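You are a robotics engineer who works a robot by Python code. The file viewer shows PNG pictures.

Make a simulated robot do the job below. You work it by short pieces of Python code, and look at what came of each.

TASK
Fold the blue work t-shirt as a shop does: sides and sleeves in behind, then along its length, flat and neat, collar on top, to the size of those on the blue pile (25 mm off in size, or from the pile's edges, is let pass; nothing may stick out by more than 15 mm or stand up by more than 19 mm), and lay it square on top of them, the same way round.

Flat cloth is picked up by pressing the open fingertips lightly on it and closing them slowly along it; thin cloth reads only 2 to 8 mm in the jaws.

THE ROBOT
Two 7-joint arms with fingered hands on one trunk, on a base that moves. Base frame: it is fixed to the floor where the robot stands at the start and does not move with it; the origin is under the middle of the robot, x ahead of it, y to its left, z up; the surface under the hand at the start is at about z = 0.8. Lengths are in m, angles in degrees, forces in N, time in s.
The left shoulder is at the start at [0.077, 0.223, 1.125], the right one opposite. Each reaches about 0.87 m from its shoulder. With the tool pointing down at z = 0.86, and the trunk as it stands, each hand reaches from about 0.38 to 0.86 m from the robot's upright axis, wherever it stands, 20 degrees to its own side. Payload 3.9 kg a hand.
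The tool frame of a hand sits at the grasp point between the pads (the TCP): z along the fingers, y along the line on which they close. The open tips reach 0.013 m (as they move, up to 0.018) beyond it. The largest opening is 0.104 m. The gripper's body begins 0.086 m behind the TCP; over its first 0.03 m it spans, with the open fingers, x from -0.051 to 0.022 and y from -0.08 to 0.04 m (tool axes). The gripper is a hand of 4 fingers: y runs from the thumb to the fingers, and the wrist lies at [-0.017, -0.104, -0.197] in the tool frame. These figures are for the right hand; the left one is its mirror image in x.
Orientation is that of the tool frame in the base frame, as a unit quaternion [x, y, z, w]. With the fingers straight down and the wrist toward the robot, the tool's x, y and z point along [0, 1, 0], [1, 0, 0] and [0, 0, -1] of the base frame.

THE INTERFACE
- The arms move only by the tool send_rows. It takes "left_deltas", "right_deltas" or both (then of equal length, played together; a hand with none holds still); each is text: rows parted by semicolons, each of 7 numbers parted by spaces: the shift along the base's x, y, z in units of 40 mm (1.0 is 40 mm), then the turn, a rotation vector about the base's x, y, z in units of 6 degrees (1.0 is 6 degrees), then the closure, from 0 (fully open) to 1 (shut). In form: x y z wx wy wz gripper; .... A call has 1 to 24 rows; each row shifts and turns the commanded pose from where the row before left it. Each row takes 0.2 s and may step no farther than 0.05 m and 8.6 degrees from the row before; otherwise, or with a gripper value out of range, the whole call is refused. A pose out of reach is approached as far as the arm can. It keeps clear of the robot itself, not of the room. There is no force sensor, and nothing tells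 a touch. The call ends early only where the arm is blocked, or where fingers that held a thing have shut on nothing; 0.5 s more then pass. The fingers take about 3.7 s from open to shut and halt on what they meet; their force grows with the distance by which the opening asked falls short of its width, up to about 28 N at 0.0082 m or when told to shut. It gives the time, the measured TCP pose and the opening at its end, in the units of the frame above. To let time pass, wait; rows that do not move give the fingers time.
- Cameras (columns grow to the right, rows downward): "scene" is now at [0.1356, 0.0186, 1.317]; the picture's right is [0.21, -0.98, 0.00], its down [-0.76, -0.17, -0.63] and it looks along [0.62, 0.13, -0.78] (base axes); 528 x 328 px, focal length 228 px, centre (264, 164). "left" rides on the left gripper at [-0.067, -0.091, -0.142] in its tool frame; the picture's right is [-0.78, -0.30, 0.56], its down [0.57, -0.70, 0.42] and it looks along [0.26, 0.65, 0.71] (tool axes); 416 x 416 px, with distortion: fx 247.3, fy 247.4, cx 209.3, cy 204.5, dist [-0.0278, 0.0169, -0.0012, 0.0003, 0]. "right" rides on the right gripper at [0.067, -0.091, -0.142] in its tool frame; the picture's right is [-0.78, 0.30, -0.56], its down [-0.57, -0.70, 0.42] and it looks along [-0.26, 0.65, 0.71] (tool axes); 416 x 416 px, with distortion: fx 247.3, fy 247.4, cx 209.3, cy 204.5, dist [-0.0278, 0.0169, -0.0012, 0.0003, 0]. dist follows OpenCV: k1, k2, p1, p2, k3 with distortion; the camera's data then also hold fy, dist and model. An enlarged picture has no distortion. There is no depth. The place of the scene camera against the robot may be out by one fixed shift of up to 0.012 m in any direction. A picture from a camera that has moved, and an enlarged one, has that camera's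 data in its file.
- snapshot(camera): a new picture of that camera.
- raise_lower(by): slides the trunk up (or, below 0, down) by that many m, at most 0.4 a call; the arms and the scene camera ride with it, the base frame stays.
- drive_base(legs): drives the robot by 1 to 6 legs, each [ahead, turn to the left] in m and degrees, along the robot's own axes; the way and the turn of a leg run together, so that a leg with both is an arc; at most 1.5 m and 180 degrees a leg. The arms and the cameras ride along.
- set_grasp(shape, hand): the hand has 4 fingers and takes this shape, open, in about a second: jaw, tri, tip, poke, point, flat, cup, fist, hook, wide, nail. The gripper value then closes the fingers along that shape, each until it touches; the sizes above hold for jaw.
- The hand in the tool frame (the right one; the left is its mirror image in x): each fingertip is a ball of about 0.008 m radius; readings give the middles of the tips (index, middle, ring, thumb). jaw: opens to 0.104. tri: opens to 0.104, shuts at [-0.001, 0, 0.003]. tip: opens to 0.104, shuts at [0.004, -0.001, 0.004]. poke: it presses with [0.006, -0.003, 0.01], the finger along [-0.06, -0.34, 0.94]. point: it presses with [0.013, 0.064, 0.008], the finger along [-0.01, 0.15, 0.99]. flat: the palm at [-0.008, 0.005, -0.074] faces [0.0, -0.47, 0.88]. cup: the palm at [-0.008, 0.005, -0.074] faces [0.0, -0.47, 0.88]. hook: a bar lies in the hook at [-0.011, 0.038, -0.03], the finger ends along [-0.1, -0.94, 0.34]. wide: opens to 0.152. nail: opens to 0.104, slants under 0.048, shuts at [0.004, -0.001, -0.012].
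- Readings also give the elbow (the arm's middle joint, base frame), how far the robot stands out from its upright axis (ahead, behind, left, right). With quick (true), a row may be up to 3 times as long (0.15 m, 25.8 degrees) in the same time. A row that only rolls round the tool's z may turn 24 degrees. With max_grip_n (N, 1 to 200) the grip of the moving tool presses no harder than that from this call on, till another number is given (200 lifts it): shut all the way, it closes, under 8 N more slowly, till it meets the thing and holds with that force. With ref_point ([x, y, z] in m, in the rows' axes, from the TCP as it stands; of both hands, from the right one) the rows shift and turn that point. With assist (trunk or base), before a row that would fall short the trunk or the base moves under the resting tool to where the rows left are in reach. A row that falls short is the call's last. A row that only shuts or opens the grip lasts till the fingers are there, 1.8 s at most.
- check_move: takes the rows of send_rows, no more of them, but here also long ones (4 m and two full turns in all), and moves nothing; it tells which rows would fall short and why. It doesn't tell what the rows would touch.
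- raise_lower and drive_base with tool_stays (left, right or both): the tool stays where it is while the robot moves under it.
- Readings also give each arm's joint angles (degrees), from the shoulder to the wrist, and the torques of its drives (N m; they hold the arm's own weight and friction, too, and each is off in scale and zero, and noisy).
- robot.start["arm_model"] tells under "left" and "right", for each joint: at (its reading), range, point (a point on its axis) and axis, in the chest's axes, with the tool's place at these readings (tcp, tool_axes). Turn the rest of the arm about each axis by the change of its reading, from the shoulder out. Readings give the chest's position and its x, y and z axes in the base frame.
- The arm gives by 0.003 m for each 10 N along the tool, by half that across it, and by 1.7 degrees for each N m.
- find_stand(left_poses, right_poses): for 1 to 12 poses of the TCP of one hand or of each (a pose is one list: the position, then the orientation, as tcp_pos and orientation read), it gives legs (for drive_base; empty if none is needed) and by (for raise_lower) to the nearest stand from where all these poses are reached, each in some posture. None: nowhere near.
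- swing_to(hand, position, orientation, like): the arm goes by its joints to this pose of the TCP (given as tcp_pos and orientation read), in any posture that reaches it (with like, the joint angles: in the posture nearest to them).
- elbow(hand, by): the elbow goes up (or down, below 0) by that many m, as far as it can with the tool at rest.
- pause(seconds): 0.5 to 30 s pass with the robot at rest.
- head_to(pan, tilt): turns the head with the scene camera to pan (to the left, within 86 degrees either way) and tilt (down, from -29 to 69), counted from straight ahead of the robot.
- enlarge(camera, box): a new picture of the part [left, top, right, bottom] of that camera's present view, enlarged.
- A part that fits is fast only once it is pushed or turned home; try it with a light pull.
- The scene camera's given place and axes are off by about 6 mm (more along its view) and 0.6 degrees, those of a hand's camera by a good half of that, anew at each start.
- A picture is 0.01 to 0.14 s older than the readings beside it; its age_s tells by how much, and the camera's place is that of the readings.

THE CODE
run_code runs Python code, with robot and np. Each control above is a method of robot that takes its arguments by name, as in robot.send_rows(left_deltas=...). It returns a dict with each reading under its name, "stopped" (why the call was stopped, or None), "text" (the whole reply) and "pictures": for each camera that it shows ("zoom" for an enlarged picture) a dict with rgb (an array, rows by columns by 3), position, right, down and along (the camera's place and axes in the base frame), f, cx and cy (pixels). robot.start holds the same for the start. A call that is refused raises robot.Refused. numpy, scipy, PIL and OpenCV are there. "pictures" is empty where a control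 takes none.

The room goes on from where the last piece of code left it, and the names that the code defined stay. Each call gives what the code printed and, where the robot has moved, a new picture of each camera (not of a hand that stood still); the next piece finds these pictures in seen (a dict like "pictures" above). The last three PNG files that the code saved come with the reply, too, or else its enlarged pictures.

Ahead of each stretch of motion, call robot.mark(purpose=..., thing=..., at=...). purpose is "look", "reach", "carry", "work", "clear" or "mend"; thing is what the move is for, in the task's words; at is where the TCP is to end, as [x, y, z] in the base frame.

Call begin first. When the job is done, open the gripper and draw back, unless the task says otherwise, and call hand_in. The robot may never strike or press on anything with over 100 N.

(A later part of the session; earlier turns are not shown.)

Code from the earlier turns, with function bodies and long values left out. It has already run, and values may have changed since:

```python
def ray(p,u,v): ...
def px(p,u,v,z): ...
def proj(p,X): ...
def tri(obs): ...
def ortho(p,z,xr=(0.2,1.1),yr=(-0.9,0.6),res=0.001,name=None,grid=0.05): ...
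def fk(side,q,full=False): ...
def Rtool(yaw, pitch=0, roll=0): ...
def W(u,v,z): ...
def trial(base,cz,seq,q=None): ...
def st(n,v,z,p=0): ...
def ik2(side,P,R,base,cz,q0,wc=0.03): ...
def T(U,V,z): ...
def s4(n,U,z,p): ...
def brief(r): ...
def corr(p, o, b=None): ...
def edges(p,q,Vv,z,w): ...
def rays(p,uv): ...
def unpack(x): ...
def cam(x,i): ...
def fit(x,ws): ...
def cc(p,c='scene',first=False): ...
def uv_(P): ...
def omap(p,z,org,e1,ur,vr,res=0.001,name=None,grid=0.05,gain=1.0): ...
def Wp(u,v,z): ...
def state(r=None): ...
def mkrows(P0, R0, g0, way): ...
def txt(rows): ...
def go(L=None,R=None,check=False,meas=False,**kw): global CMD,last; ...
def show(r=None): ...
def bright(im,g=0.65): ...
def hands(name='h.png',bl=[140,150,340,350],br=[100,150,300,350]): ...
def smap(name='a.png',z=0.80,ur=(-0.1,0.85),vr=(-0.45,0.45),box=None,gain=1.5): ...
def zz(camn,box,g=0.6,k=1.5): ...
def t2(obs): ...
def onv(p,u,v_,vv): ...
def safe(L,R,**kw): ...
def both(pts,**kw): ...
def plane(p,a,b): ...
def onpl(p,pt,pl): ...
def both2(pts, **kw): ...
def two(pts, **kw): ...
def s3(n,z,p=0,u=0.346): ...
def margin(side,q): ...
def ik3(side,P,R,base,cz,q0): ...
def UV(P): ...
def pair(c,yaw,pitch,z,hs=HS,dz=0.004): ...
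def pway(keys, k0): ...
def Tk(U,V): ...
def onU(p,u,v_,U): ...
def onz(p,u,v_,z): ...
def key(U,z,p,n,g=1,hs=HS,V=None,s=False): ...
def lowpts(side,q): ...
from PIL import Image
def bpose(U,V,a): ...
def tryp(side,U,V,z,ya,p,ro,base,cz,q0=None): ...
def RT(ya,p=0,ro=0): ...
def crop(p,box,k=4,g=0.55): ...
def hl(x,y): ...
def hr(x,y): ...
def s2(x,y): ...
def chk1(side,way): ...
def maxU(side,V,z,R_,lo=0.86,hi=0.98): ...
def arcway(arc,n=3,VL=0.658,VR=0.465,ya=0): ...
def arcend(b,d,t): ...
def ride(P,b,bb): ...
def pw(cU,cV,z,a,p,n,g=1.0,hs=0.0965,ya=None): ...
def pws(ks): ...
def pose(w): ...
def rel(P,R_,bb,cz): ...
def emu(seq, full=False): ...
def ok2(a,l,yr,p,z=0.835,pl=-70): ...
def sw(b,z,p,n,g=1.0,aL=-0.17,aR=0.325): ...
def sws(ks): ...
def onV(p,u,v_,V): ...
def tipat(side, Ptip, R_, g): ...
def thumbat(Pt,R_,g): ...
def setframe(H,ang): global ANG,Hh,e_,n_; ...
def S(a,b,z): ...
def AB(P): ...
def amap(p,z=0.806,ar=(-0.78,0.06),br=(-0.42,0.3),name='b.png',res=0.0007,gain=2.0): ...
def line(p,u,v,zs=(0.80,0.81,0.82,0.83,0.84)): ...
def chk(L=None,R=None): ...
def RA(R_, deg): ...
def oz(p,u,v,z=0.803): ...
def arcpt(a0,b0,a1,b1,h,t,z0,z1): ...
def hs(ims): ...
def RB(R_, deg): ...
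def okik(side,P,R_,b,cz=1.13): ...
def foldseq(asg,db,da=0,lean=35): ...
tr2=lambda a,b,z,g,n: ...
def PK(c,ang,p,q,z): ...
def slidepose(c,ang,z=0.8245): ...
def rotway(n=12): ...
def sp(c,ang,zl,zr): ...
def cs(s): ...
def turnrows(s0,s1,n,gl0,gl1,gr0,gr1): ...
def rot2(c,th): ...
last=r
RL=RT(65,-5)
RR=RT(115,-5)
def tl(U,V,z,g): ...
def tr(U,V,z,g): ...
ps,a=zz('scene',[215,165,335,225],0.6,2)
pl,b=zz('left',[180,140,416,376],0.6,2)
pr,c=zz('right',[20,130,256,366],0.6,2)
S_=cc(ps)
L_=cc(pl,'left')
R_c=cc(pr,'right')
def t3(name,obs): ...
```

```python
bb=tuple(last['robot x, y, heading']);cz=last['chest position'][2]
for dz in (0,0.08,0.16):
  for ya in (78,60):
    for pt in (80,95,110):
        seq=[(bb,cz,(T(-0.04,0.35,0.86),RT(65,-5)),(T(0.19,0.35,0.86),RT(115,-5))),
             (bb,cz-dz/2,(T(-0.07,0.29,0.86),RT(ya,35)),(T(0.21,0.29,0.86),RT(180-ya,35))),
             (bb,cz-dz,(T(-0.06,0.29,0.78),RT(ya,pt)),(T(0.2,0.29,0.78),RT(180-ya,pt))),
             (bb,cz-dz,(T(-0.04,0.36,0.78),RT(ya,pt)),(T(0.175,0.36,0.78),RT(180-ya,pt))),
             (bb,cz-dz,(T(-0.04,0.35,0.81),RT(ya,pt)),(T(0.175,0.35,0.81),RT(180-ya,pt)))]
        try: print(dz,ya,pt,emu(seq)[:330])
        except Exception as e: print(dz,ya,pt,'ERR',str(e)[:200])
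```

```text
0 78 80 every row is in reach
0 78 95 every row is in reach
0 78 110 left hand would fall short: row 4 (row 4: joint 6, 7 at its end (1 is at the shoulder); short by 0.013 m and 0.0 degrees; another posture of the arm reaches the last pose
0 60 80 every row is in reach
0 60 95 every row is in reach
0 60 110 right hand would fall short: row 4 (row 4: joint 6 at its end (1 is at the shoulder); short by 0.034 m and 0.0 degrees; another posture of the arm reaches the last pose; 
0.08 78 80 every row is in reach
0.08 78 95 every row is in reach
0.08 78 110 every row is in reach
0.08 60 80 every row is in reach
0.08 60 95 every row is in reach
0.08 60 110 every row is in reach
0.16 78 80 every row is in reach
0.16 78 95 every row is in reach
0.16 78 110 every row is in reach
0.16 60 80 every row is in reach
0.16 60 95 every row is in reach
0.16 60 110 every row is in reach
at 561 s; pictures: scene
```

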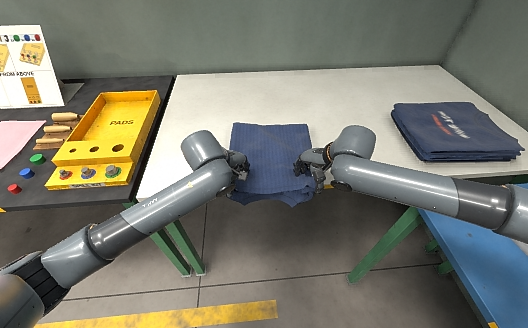

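```python
robot.mark(purpose='work',thing='blue work t-shirt',at=list(map(float,T(-0.03,0.345,0.822))))
r=safe([(*tl(-0.023,0.386,0.815,0.30),4),(*tl(-0.023,0.386,0.85,0.27),2)],
       [(*tr(0.171,0.386,0.820,0.30),4),(*tr(0.171,0.386,0.855,0.27),2)])
robot.mark(purpose='reach',thing='blue work t-shirt',at=list(map(float,T(-0.06,0.27,0.78))))
r=safe([(T(-0.055,0.31,0.89),RT(70,25),0.25,4),(T(-0.07,0.27,0.90),RT(75,78),0.2,7)],
       [(T(0.195,0.31,0.89),RT(110,25),0.25,4),(T(0.205,0.27,0.90),RT(105,78),0.2,7)])
ps,a=zz('scene',[205,115,345,225],0.6,2);Image.fromarray(a).save('a.png')
```

```text
left uv [ 0.6622 -0.0855] z 0.8579 err [-0.1 -0.5 -0.1] [-0.3  0.1 -0.2] w 0.0752 q [26.0, 40.2, -44.0, 123.3, 27.5, -82.0, 42.7] tq [12.05, 1.98, 6.76, 5.68, -1.05, 0.45, 0.01]
   tips [[-0.0114, 0.0459, 0.0033], [0.0108, 0.0456, 0.0041], [0.0323, 0.0448, 0.0006], [-0.0008, -0.0468, 0.0028]] tip z [0.8506 0.8497 0.8532 0.8593]
right uv [ 0.8727 -0.1107] z 0.8633 err [-0.5 -0.1  0.3] [0.  0.1 0. ] w 0.0756 q [46.7, 69.9, -63.9, 124.8, 49.8, -54.7, 43.1] tq [13.61, 5.64, 10.62, 1.43, -1.0, 0.42, 0.07]
   tips [[0.0115, 0.0464, 0.0042], [-0.0105, 0.0455, 0.0038], [-0.0322, 0.0454, 0.0005], [-0.0009, -0.0468, 0.003]] tip z [0.855  0.8555 0.8587 0.8644]
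t 562.3 chest [-0.1654, -0.0499, 1.1643] [-0.1656, -0.0527, 11.9]
left uv [ 0.6161 -0.1505] z 0.899 err [-0.  0. -1.] [-0.2 -0.1 -0.3] w 0.0816 q [-17.8, 41.8, -37.9, 111.6, -125.3, -52.6, 144.2] tq [3.35, 2.58, 3.14, 7.63, 0.31, -0.73, 0.0]
   tips [[-0.0112, 0.0474, 0.0036], [0.0113, 0.0491, 0.0044], [0.0337, 0.049, 0.0013], [0.0001, -0.0508, 0.0033]] tip z [0.9447 0.9461 0.9465 0.8486]
right uv [ 0.8893 -0.182 ] z 0.8996 err [ 0.8  0.2 -0.4] [ 0.1 -0.   0.2] w 0.0828 q [-33.9, -3.9, -8.9, 109.9, -36.6, 43.3, 34.1] tq [1.7, -0.9, -0.53, 8.13, -0.49, 0.74, 0.14]
   tips [[0.0115, 0.0486, 0.0036], [-0.0108, 0.0488, 0.0043], [-0.0337, 0.0489, 0.0004], [-0.0004, -0.0512, 0.003]] tip z [0.9464 0.9464 0.9473 0.8489]
t 565.2 chest [-0.1649, -0.0495, 1.163] [-0.1656, -0.0526, 11.9]
at 565 s; pictures: scene, right, left, a.png
```

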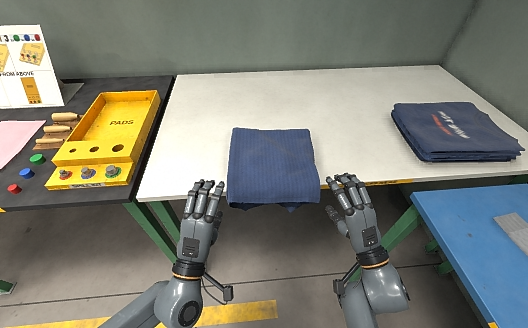

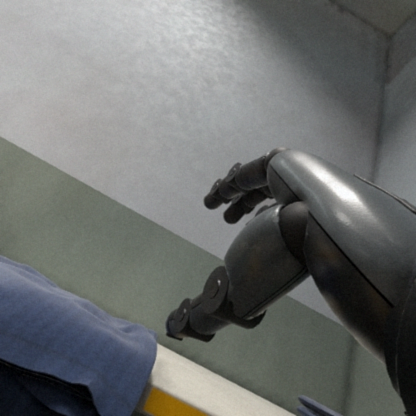

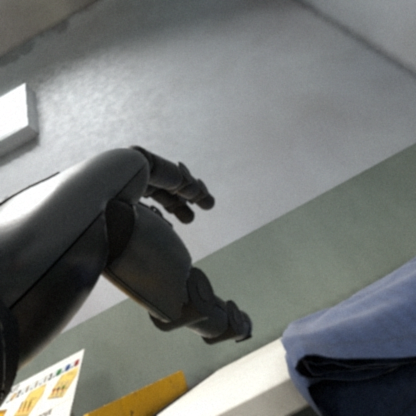

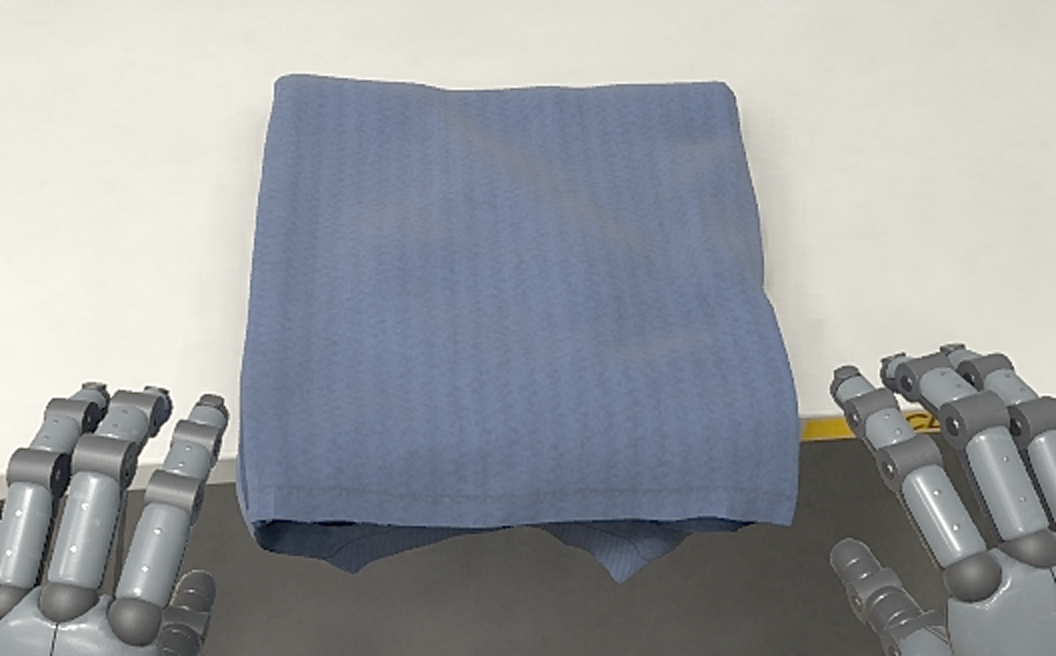

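```python
am=robot.start['arm_model'];print({s:[j['range'] for j in (am[s]['joints'] if 'joints' in am[s] else [])] for s in ('left','right')}, list(am['left'].keys()))
bb=tuple(last['robot x, y, heading']);cz=last['chest position'][2]
for dz in (0.12,0.18):
    for pt in (105,115,125):
        ya=78
        seq=[(bb,cz-dz,(T(-0.06,0.29,0.76),RT(ya,pt)),(T(0.2,0.29,0.76),RT(180-ya,pt))),
             (bb,cz-dz,(T(-0.04,0.345,0.77),RT(ya,pt)),(T(0.175,0.345,0.77),RT(180-ya,pt))),
             (bb,cz-dz,(T(-0.04,0.35,0.80),RT(ya,pt)),(T(0.175,0.35,0.80),RT(180-ya,pt))),
             (bb,cz-dz,(T(-0.04,0.35,0.86),RT(ya,80)),(T(0.175,0.35,0.86),RT(180-ya,80))),
             (bb,cz-dz,(T(-0.04,0.38,0.95),RT(ya,50)),(T(0.175,0.38,0.95),RT(180-ya,50))),
             (bb,cz-dz,(T(-0.04,0.45,1.05),RT(ya,30)),(T(0.175,0.45,1.05),RT(180-ya,30))),
             (bb,cz,(T(-0.04,0.50,1.22),RT(ya,20)),(T(0.175,0.50,1.22),RT(180-ya,20)))]
        try: print(dz,ya,pt,emu(seq,True)[:700])
        except Exception as e: print(dz,ya,pt,'ERR',str(e)[:200])
```

```text
{'left': [], 'right': []} ['at', 'range', 'point', 'axis', 'slides', 'tcp', 'tool_axes']
0.12 78 105 every row is in reach
0.12 78 115 every row is in reach
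0.12 78 125 every row is in reach
0.18 78 105 every row is in reach
0.18 78 115 every row is in reach
0.18 78 125 every row is in reach
at 565 s; pictures: scene
```

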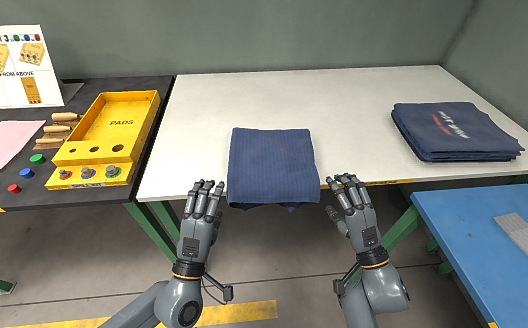

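```python
print(am['left']['range'])
r=robot.raise_lower(by=-0.14);last=r;CMD=state()
r=safe([(T(-0.055,0.28,0.755),RT(78,112),0.1,5)],[(T(0.19,0.28,0.755),RT(102,112),0.1,5)])
ps,a=zz('scene',[190,100,360,230],0.6,2);Image.fromarray(a).save('a.png')
pl,b=zz('left',[0,0,416,416],0.5,2);pr,c=zz('right',[0,0,416,416],0.5,2)
Image.fromarray(b).save('b.png');Image.fromarray(c).save('c.png')
```

```text
[[-66.0, 170.0], [-23.0, 147.0], [-147.0, 147.0], [2.0, 144.0], [-164.0, 164.0], [-115.0, 115.0], [-172.0, 172.0]]
left uv [ 0.6326 -0.1427] z 0.7545 err [-0.2 -0.6 -0.5] [ 0.3 -0.2  0.1] w 0.092 q [3.8, 29.6, -48.2, 77.9, -138.8, -93.0, 152.5] tq [6.52, 1.93, 3.82, 6.86, 0.58, -0.42, 0.01]
   tips [[-0.0119, 0.0554, 0.0043], [0.0109, 0.054, 0.0036], [0.0337, 0.0543, 0.0006], [-0.0007, -0.0562, 0.002]] tip z [0.8074 0.8059 0.8052 0.7032]
right uv [ 0.8756 -0.1709] z 0.7551 err [ 0.2 -0.1  0.1] [ 0.2 -0.4 -0.1] w 0.0928 q [-14.3, 0.2, -15.9, 81.4, -5.4, 81.4, 4.1] tq [4.72, -1.31, 0.15, 6.72, -0.73, 0.49, 0.13]
   tips [[0.0116, 0.0532, 0.0038], [-0.0108, 0.0541, 0.0037], [-0.0335, 0.0539, -0.0001], [-0.0001, -0.0559, 0.0031]] tip z [0.8057 0.8065 0.8049 0.7046]
t 568.9 chest [-0.1651, -0.0496, 1.0235] [-0.1656, -0.0526, 11.9]
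at 569 s; pictures: scene, right, left, a.png, b.png, c.png
```

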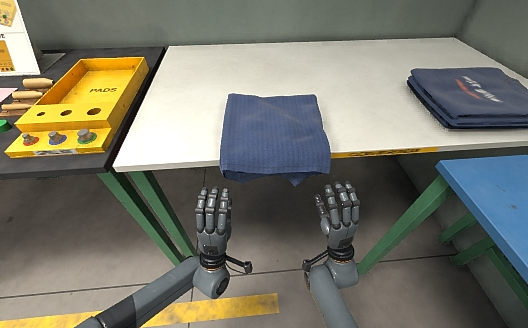

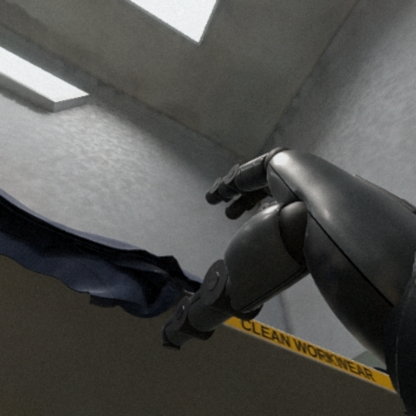

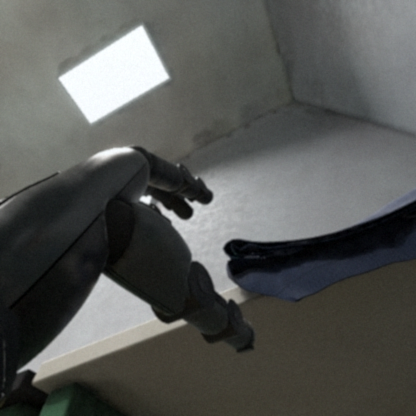

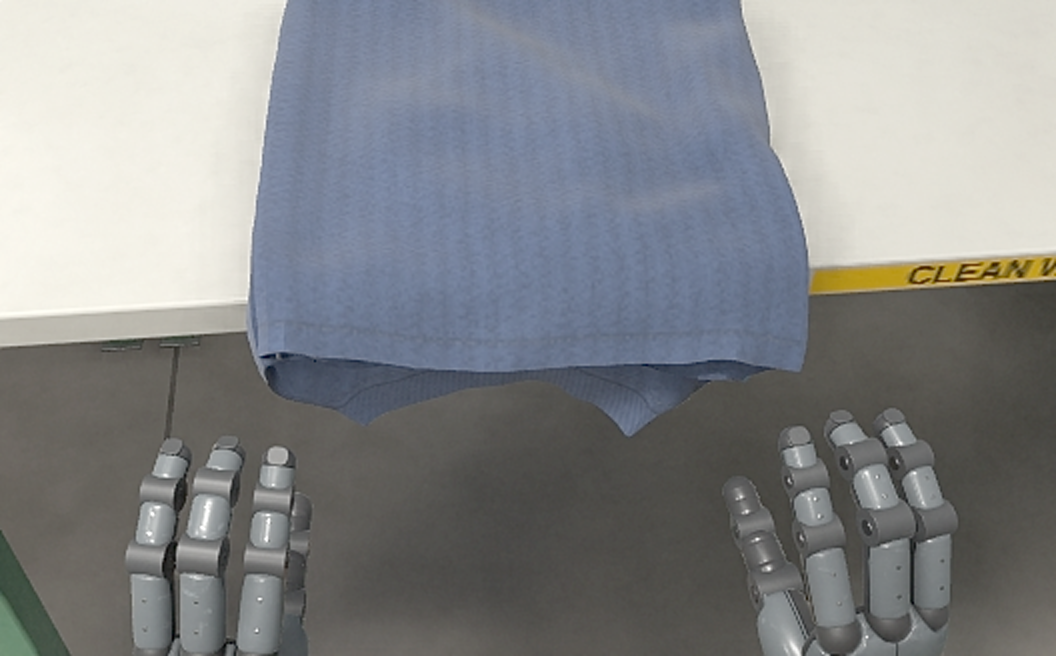

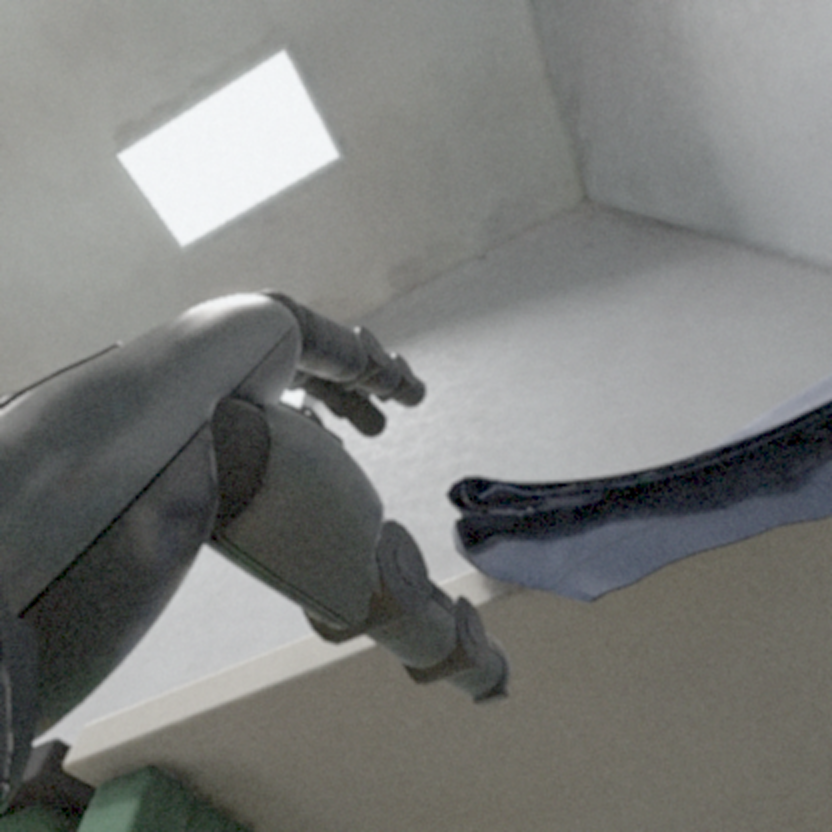

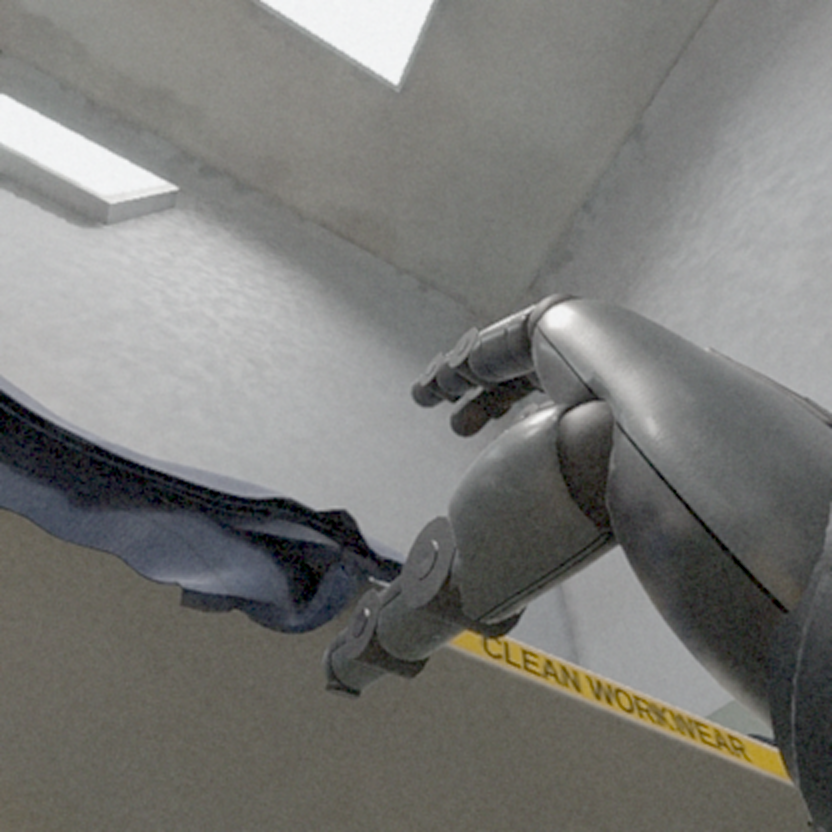

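```python
S_=cc(ps);L_=cc(pl,'left');R_c=cc(pr,'right')
t3('hemL',[(S_,260,356),(L_,450,492)])
t3('shL',[(S_,268,385),(L_,458,532)])
t3('collarL',[(S_,333,409),(L_,535,589)])
t3('neckL',[(S_,365,427),(L_,592,600)])
t3('neckR',[(S_,629,436),(R_c,181,604)])
t3('neckR2',[(S_,629,436),(R_c,184,588)])
t3('collarR',[(S_,660,414),(R_c,232,610)])
t3('pucker',[(S_,735,361),(R_c,345,510)])
for u,v in [(810,268),(900,263)]: print('edge top',onz(S_,u/2,v/2,0.80))
for u,v in [(245,300),(100,309)]: print('edge top',onz(S_,u/2,v/2,0.80))
for u,v in [(812,294),(245,331)]: print('edge bot',onz(S_,u/2,v/2,0.78))
print('hemRc',onz(S_,801/2,372/2,0.79),onz(S_,801/2,372/2,0.80))
print('from below R',onz(R_c,480/2,660/2,0.78),onz(R_c,790/2,782/2,0.78),onz(R_c,490/2,635/2,0.80),' L',onz(L_,100/2,770/2,0.78),onz(L_,490/2,603/2,0.78),onz(L_,470/2,572/2,0.80))
pl2,b=zz('left',[205,205,335,335],0.42,2);pr2,c=zz('right',[70,215,210,355],0.42,2)
Image.fromarray(b).save('b.png');Image.fromarray(c).save('c.png')
```

```text
hemL [-0.0612  0.3224  0.8108] [array([-2.8,  0.7]), array([ 2.6, -0.6])]
shL [-0.0612  0.3255  0.785 ] [array([-3.2,  0.9]), array([ 3.4, -0.8])]
collarL [-0.0347  0.3361  0.7496] [array([-5.2,  0.8]), array([ 6.6, -1.9])]
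neckL [-0.0175  0.3345  0.7354] [array([-3.7,  0.3]), array([ 5.2, -1.6])]
neckR [0.1308 0.3314 0.7179] [array([ 1.2, -0.2]), array([-2.1, -0.3])]
neckR2 [0.1296 0.3286 0.7218] [array([ 0.9, -0.1]), array([-1.5, -0.2])]
collarR [0.1476 0.3383 0.7268] [array([ 0.7, -0. ]), array([-1.1, -0.1])]
pucker [0.1756 0.3257 0.7842] [array([0.3, 0. ]), array([-0.3, -0. ])]
edge top [0.2233 0.3728 0.8   ]
edge top [0.2716 0.3731 0.8   ]
edge top [-0.0697  0.3706  0.8   ]
edge top [-0.1421  0.3695  0.8   ]
edge bot [0.2289 0.3726 0.78  ]
edge bot [-0.0724  0.3675  0.78  ]
hemRc [0.2041 0.3118 0.79  ] [0.1997 0.3038 0.8   ]
from below R [0.2826 0.3836 0.78  ] [0.5116 0.3855 0.78  ] [0.2917 0.3857 0.8   ]  L [-0.3301  0.3862  0.78  ] [-0.0683  0.3709  0.78  ] [-0.0744  0.3674  0.8   ]
at 569 s; pictures: b.png, c.png
```

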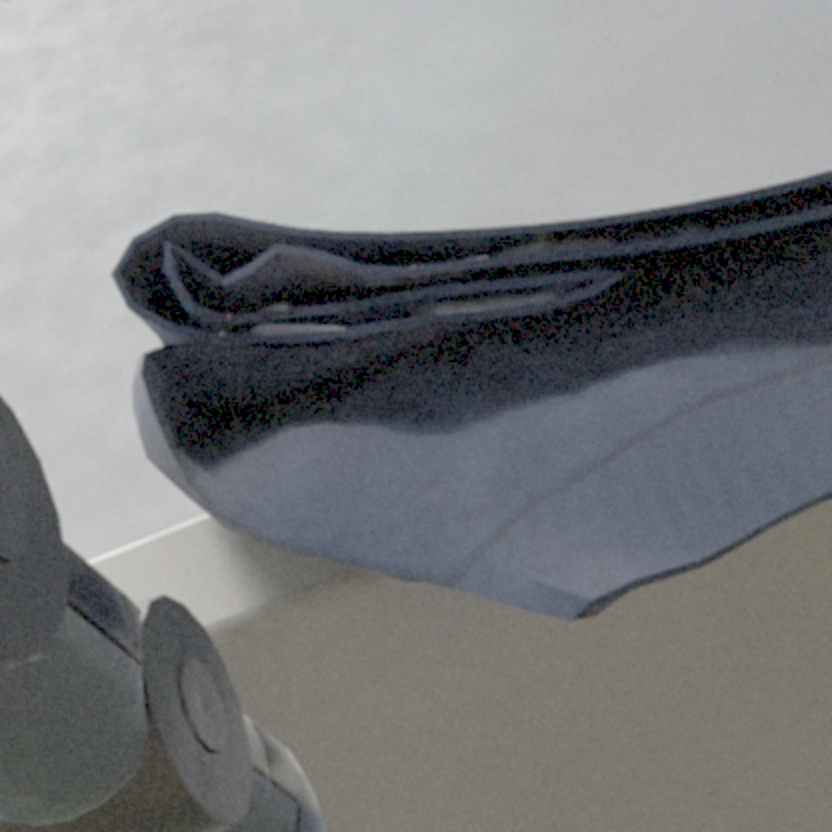

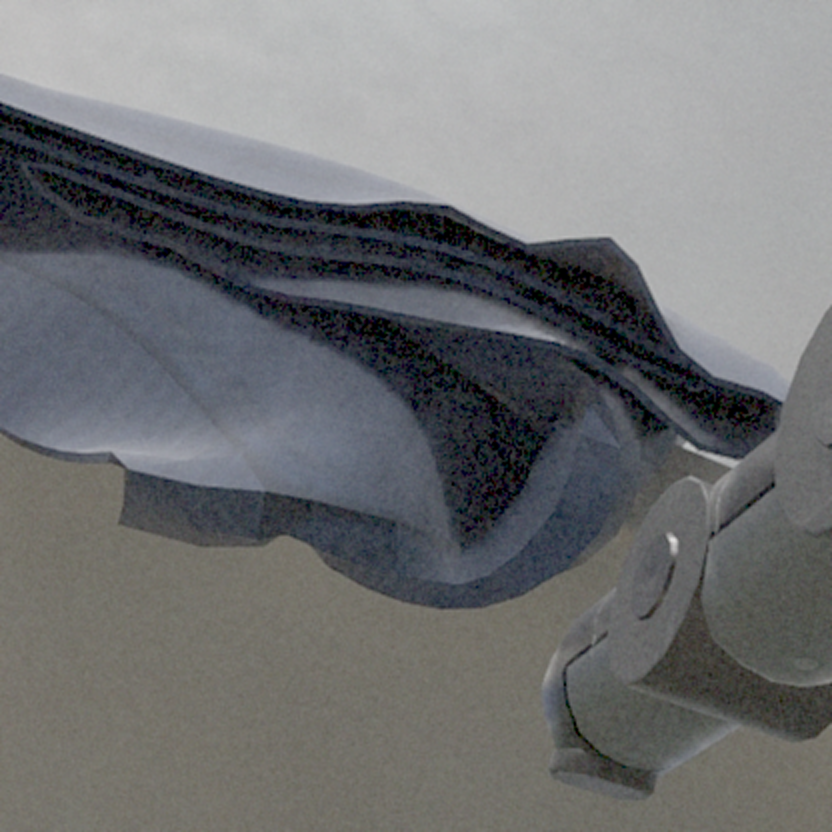

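```python
robot.mark(purpose='reach',thing='blue work t-shirt',at=list(map(float,T(-0.033,0.35,0.80))))
def th(side,U,V,z,pt,g,n):
    R_=RT(80 if side=='left' else 100,pt);return (thumbat(T(U,V,z),R_,g),R_,g,n)
L=[th('left',-0.036,0.335,0.714,112,0.03,2),th('left',-0.034,0.358,0.727,112,0.03,2),th('left',-0.034,0.357,0.762,110,0.12,3)]
R=[th('right',0.173,0.337,0.708,112,0.03,2),th('right',0.171,0.361,0.722,112,0.03,2),th('right',0.171,0.359,0.760,110,0.12,3)]
r=safe(L,R)
ps,a=zz('scene',[190,100,360,230],0.6,2);Image.fromarray(a).save('a.png')
pl,b=zz('left',[150,160,350,360],0.45,2);pr,c=zz('right',[70,160,270,360],0.45,2)
Image.fromarray(b).save('b.png');Image.fromarray(c).save('c.png')
```

```text
left uv [ 0.6562 -0.0892] z 0.811 err [-0.4 -0.5 -0.6] [ 0.2 -0.1  0.3] w 0.092 q [8.3, 29.3, -44.7, 83.9, -134.2, -81.7, 147.8] tq [8.79, 0.86, 4.5, 6.86, 0.42, -0.53, 0.11]
   tips [[-0.011, 0.0502, 0.0069], [0.0109, 0.054, 0.0036], [0.0337, 0.0543, 0.0006], [0.0004, -0.0555, 0.0028]] tip z [0.8605 0.863  0.8623 0.7599]
right uv [ 0.8672 -0.1114] z 0.8095 err [ 0.2 -0.1 -0.1] [ 0.2 -0.2  0. ] w 0.0904 q [-6.6, 12.3, -28.0, 91.8, 14.6, 67.6, -11.9] tq [6.69, -1.03, 2.21, 7.1, -0.96, 0.67, 0.11]
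   tips [[0.0105, 0.0503, 0.0045], [-0.0108, 0.0541, 0.0037], [-0.0345, 0.0494, -0.0002], [-0.0003, -0.0513, 0.0043]] tip z [0.8583 0.8615 0.8557 0.7629]
t 570.7 chest [-0.1651, -0.0497, 1.0229] [-0.1656, -0.0526, 11.9]
at 571 s; pictures: scene, right, left, a.png, b.png, c.png
```

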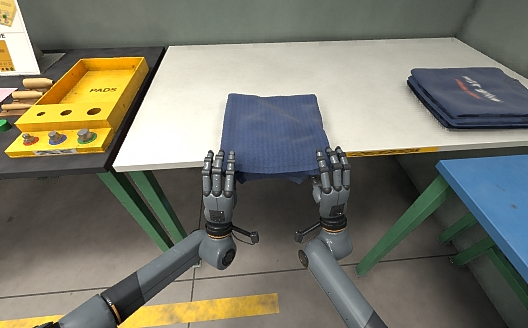

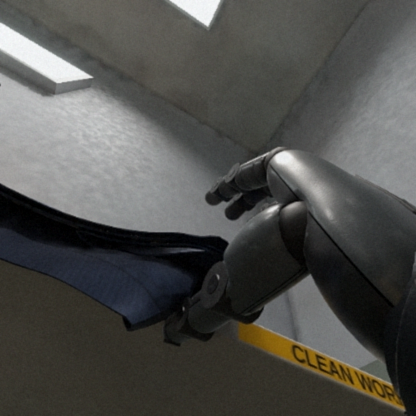

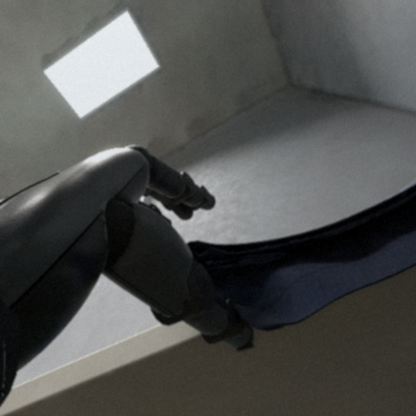

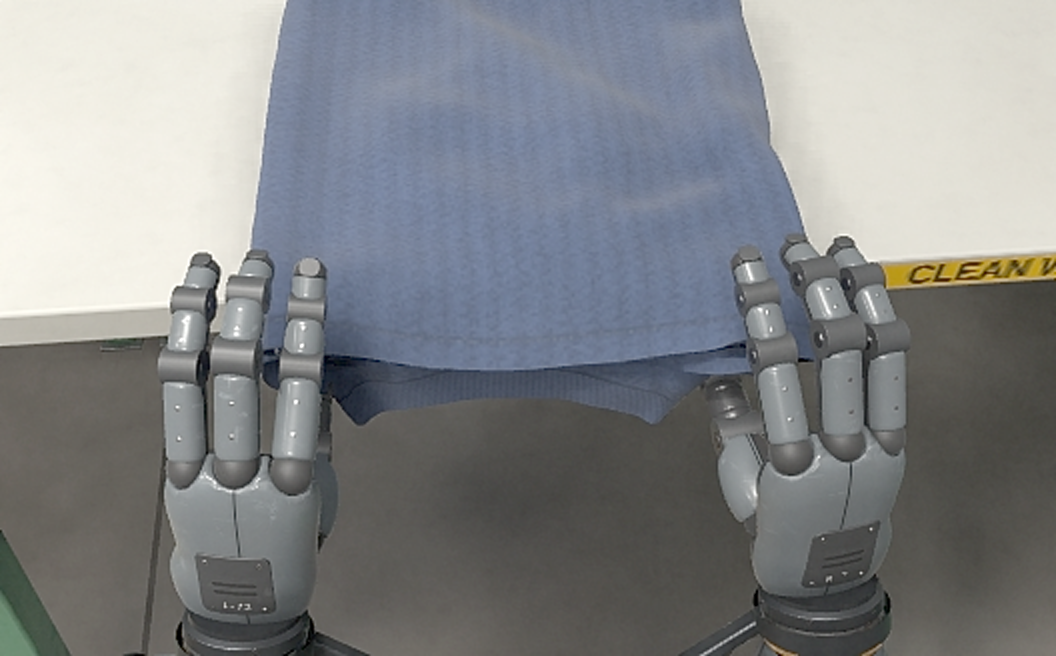

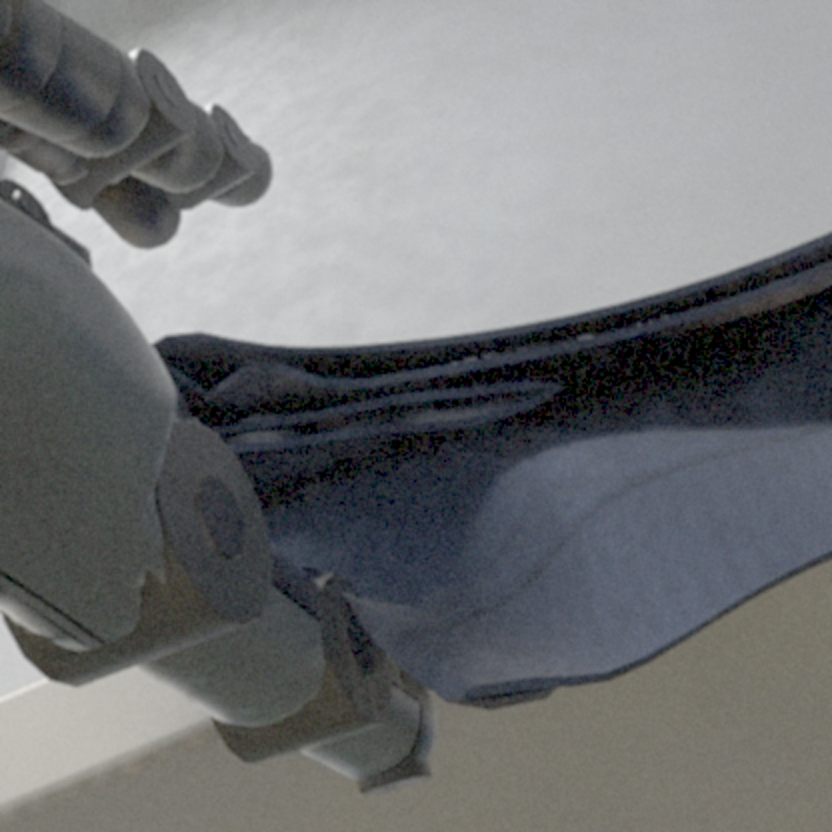

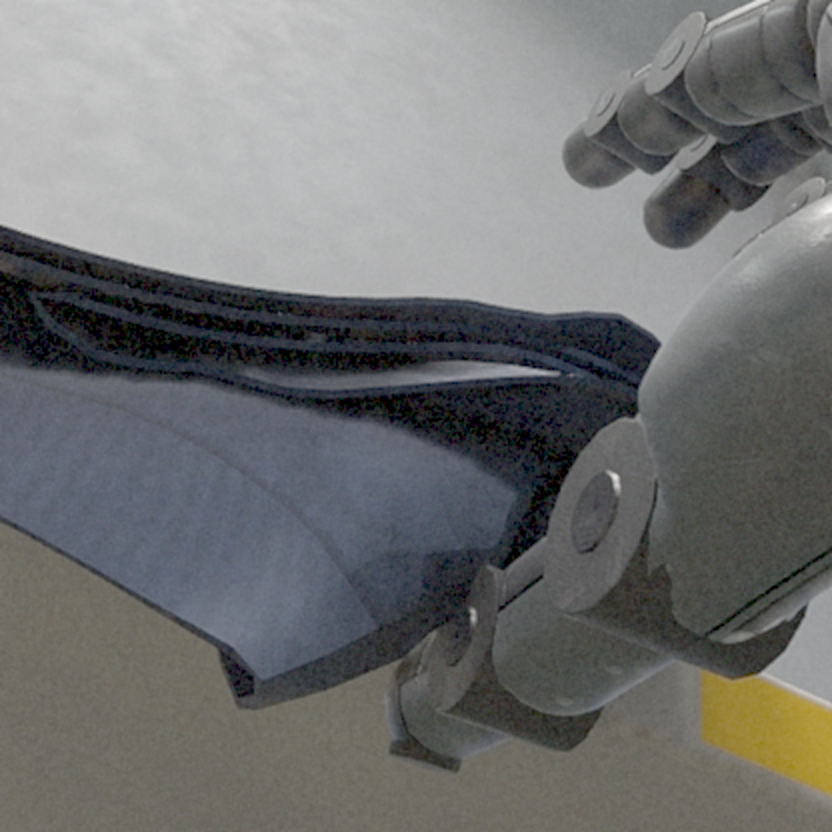

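```python
L=[th('left',-0.034,0.361,0.752,134,0.3,4),th('left',-0.034,0.356,0.783,134,0.35,3)]
R=[th('right',0.171,0.364,0.750,134,0.3,4),th('right',0.171,0.358,0.783,134,0.35,3)]
r=safe(L,R)
if r:
    ps,a=zz('scene',[190,100,360,230],0.6,2);Image.fromarray(a).save('a.png')
    pl,b=zz('left',[150,160,350,360],0.45,2);pr,c=zz('right',[70,160,270,360],0.45,2)
    Image.fromarray(b).save('b.png');Image.fromarray(c).save('c.png')
```

```text
left uv [ 0.6531 -0.0999] z 0.8056 err [-0.4 -0.4 -5.6] [-0.3  1.3  0.1] w 0.0736 q [18.7, 20.3, -43.7, 60.9, -144.1, -107.3, 155.4] tq [17.89, -0.18, 7.36, 11.83, 1.33, -1.54, -0.01]
   tips [[-0.0111, 0.0453, 0.0057], [0.0111, 0.0386, 0.0038], [0.0333, 0.0395, 0.0009], [0.0003, -0.0486, 0.002]] tip z [0.8428 0.8365 0.8352 0.7712]
right uv [ 0.8678 -0.1223] z 0.8108 err [ 0.6 -0.1 -0.4] [ 0.3 -0.2 -0. ] w 0.0668 q [9.9, 10.4, -32.6, 67.3, 17.2, 101.5, -13.6] tq [9.48, 0.01, 2.58, 6.52, -0.85, 0.06, 0.06]
   tips [[0.011, 0.0409, 0.0045], [-0.011, 0.0432, 0.0041], [-0.0329, 0.0409, 0.0], [-0.0004, -0.0422, 0.0025]] tip z [0.8432 0.8445 0.8399 0.7824]
t 574.0 chest [-0.1636, -0.0492, 1.0231] [-0.1656, -0.0526, 11.9]
at 575 s; pictures: scene, right, left, a.png, b.png, c.png
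```

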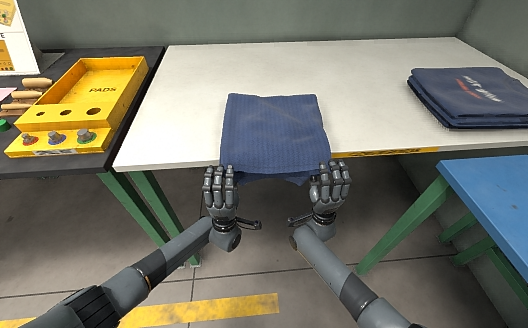

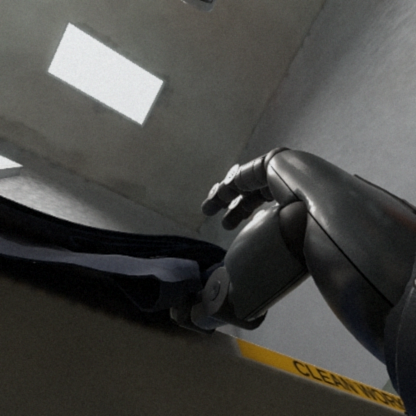

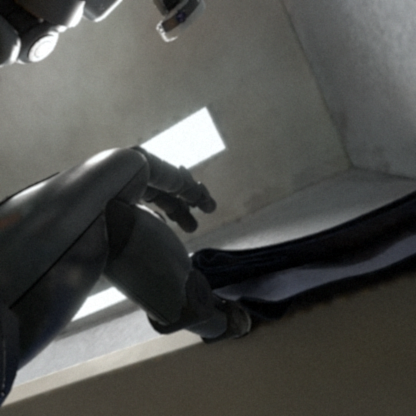

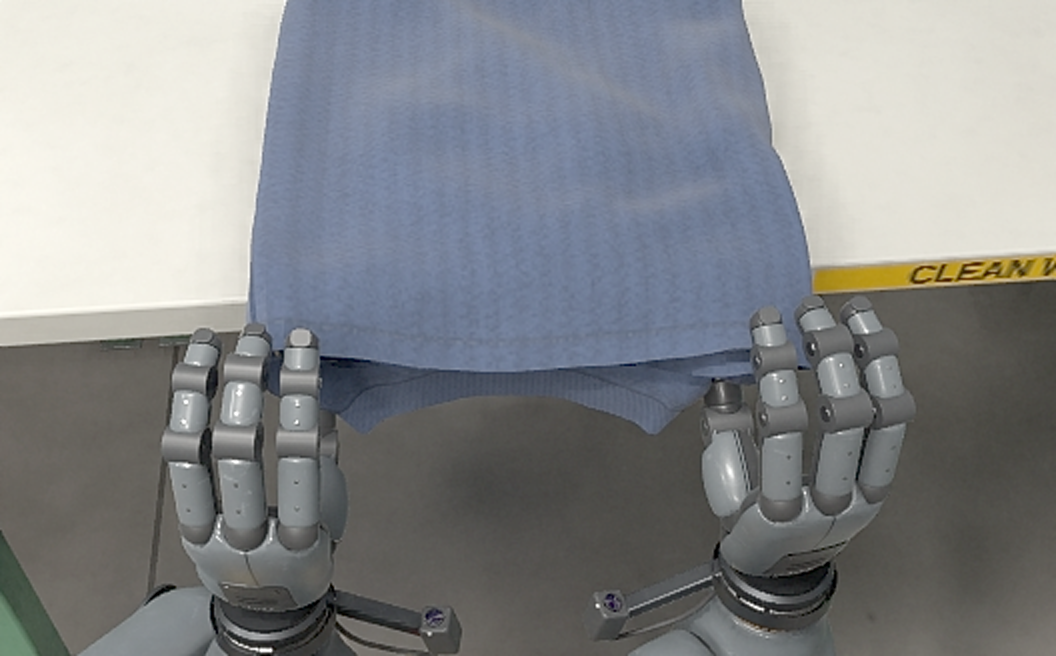

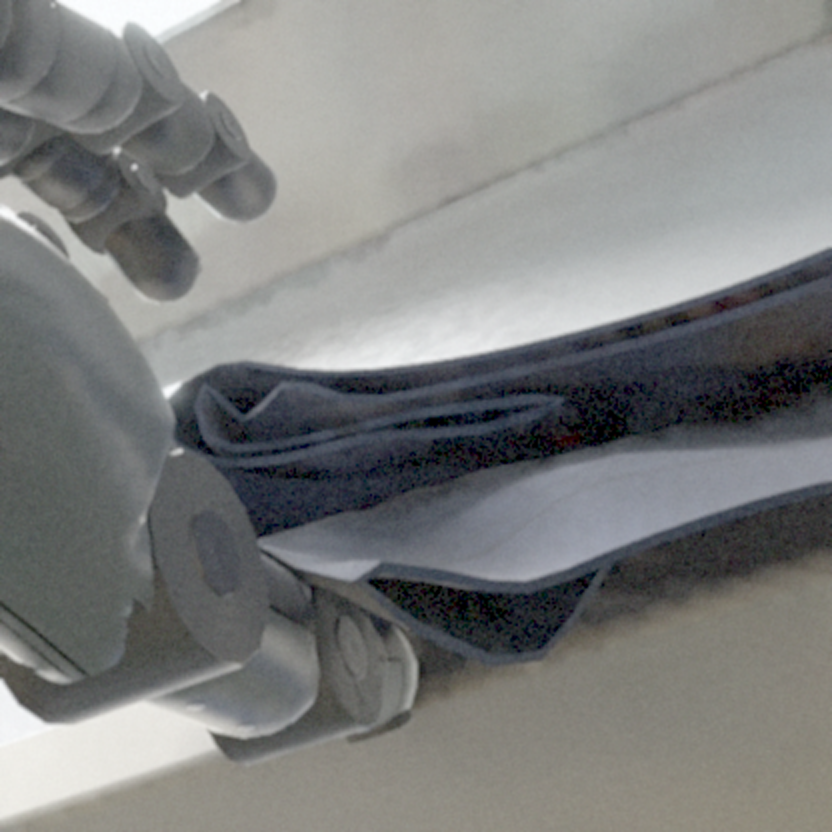

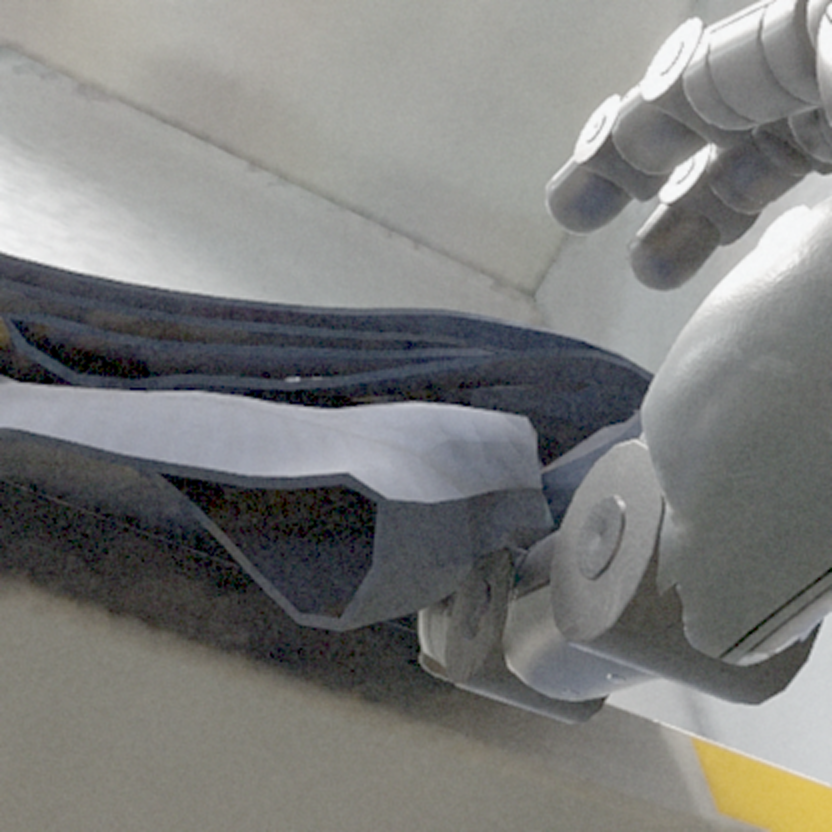

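```python
L=[th('left',-0.034,0.349,0.773,130,0.35,1),th('left',-0.034,0.348,0.790,117,0.38,2),th('left',-0.034,0.350,0.795,102,0.45,3)]
R=[th('right',0.172,0.355,0.783,130,0.35,1),th('right',0.175,0.353,0.790,117,0.38,2),th('right',0.173,0.355,0.795,102,0.45,3)]
r=safe(L,R)
if r:
    ps,a=zz('scene',[190,100,360,230],0.6,2);Image.fromarray(a).save('a.png')
    pl,b=zz('left',[150,160,350,360],0.45,2);pr,c=zz('right',[70,160,270,360],0.45,2)
    Image.fromarray(b).save('b.png');Image.fromarray(c).save('c.png')
```

```text
left uv [ 0.6587 -0.0856] z 0.8295 err [ 0.1 -0.5 -1.1] [ 0.2 -0.2  0.2] w 0.0568 q [5.3, 32.5, -43.9, 93.9, -128.3, -71.4, 142.4] tq [8.3, 0.89, 4.49, 7.33, 0.35, -0.58, 0.03]
   tips [[-0.0097, 0.0361, 0.0046], [0.0108, 0.0364, 0.0041], [0.0327, 0.0371, 0.0], [-0.0005, -0.0369, 0.0031]] tip z [0.8657 0.866  0.8659 0.7941]
right uv [ 0.8676 -0.1048] z 0.83 err [ 0.2  0.5 -0.6] [ 0.1 -0.4 -0.1] w 0.0568 q [-10.2, 15.7, -28.3, 103.6, 19.2, 53.3, -15.7] tq [6.34, -0.89, 2.67, 7.9, -0.95, 0.6, 0.08]
   tips [[0.0103, 0.0359, 0.0044], [-0.011, 0.0364, 0.003], [-0.0329, 0.0363, 0.0003], [-0.001, -0.0373, 0.0029]] tip z [0.866  0.8662 0.8656 0.7942]
t 579.3 chest [-0.165, -0.0495, 1.0239] [-0.1656, -0.0526, 11.9]
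at 580 s; pictures: scene, right, left, a.png, b.png, c.png
```

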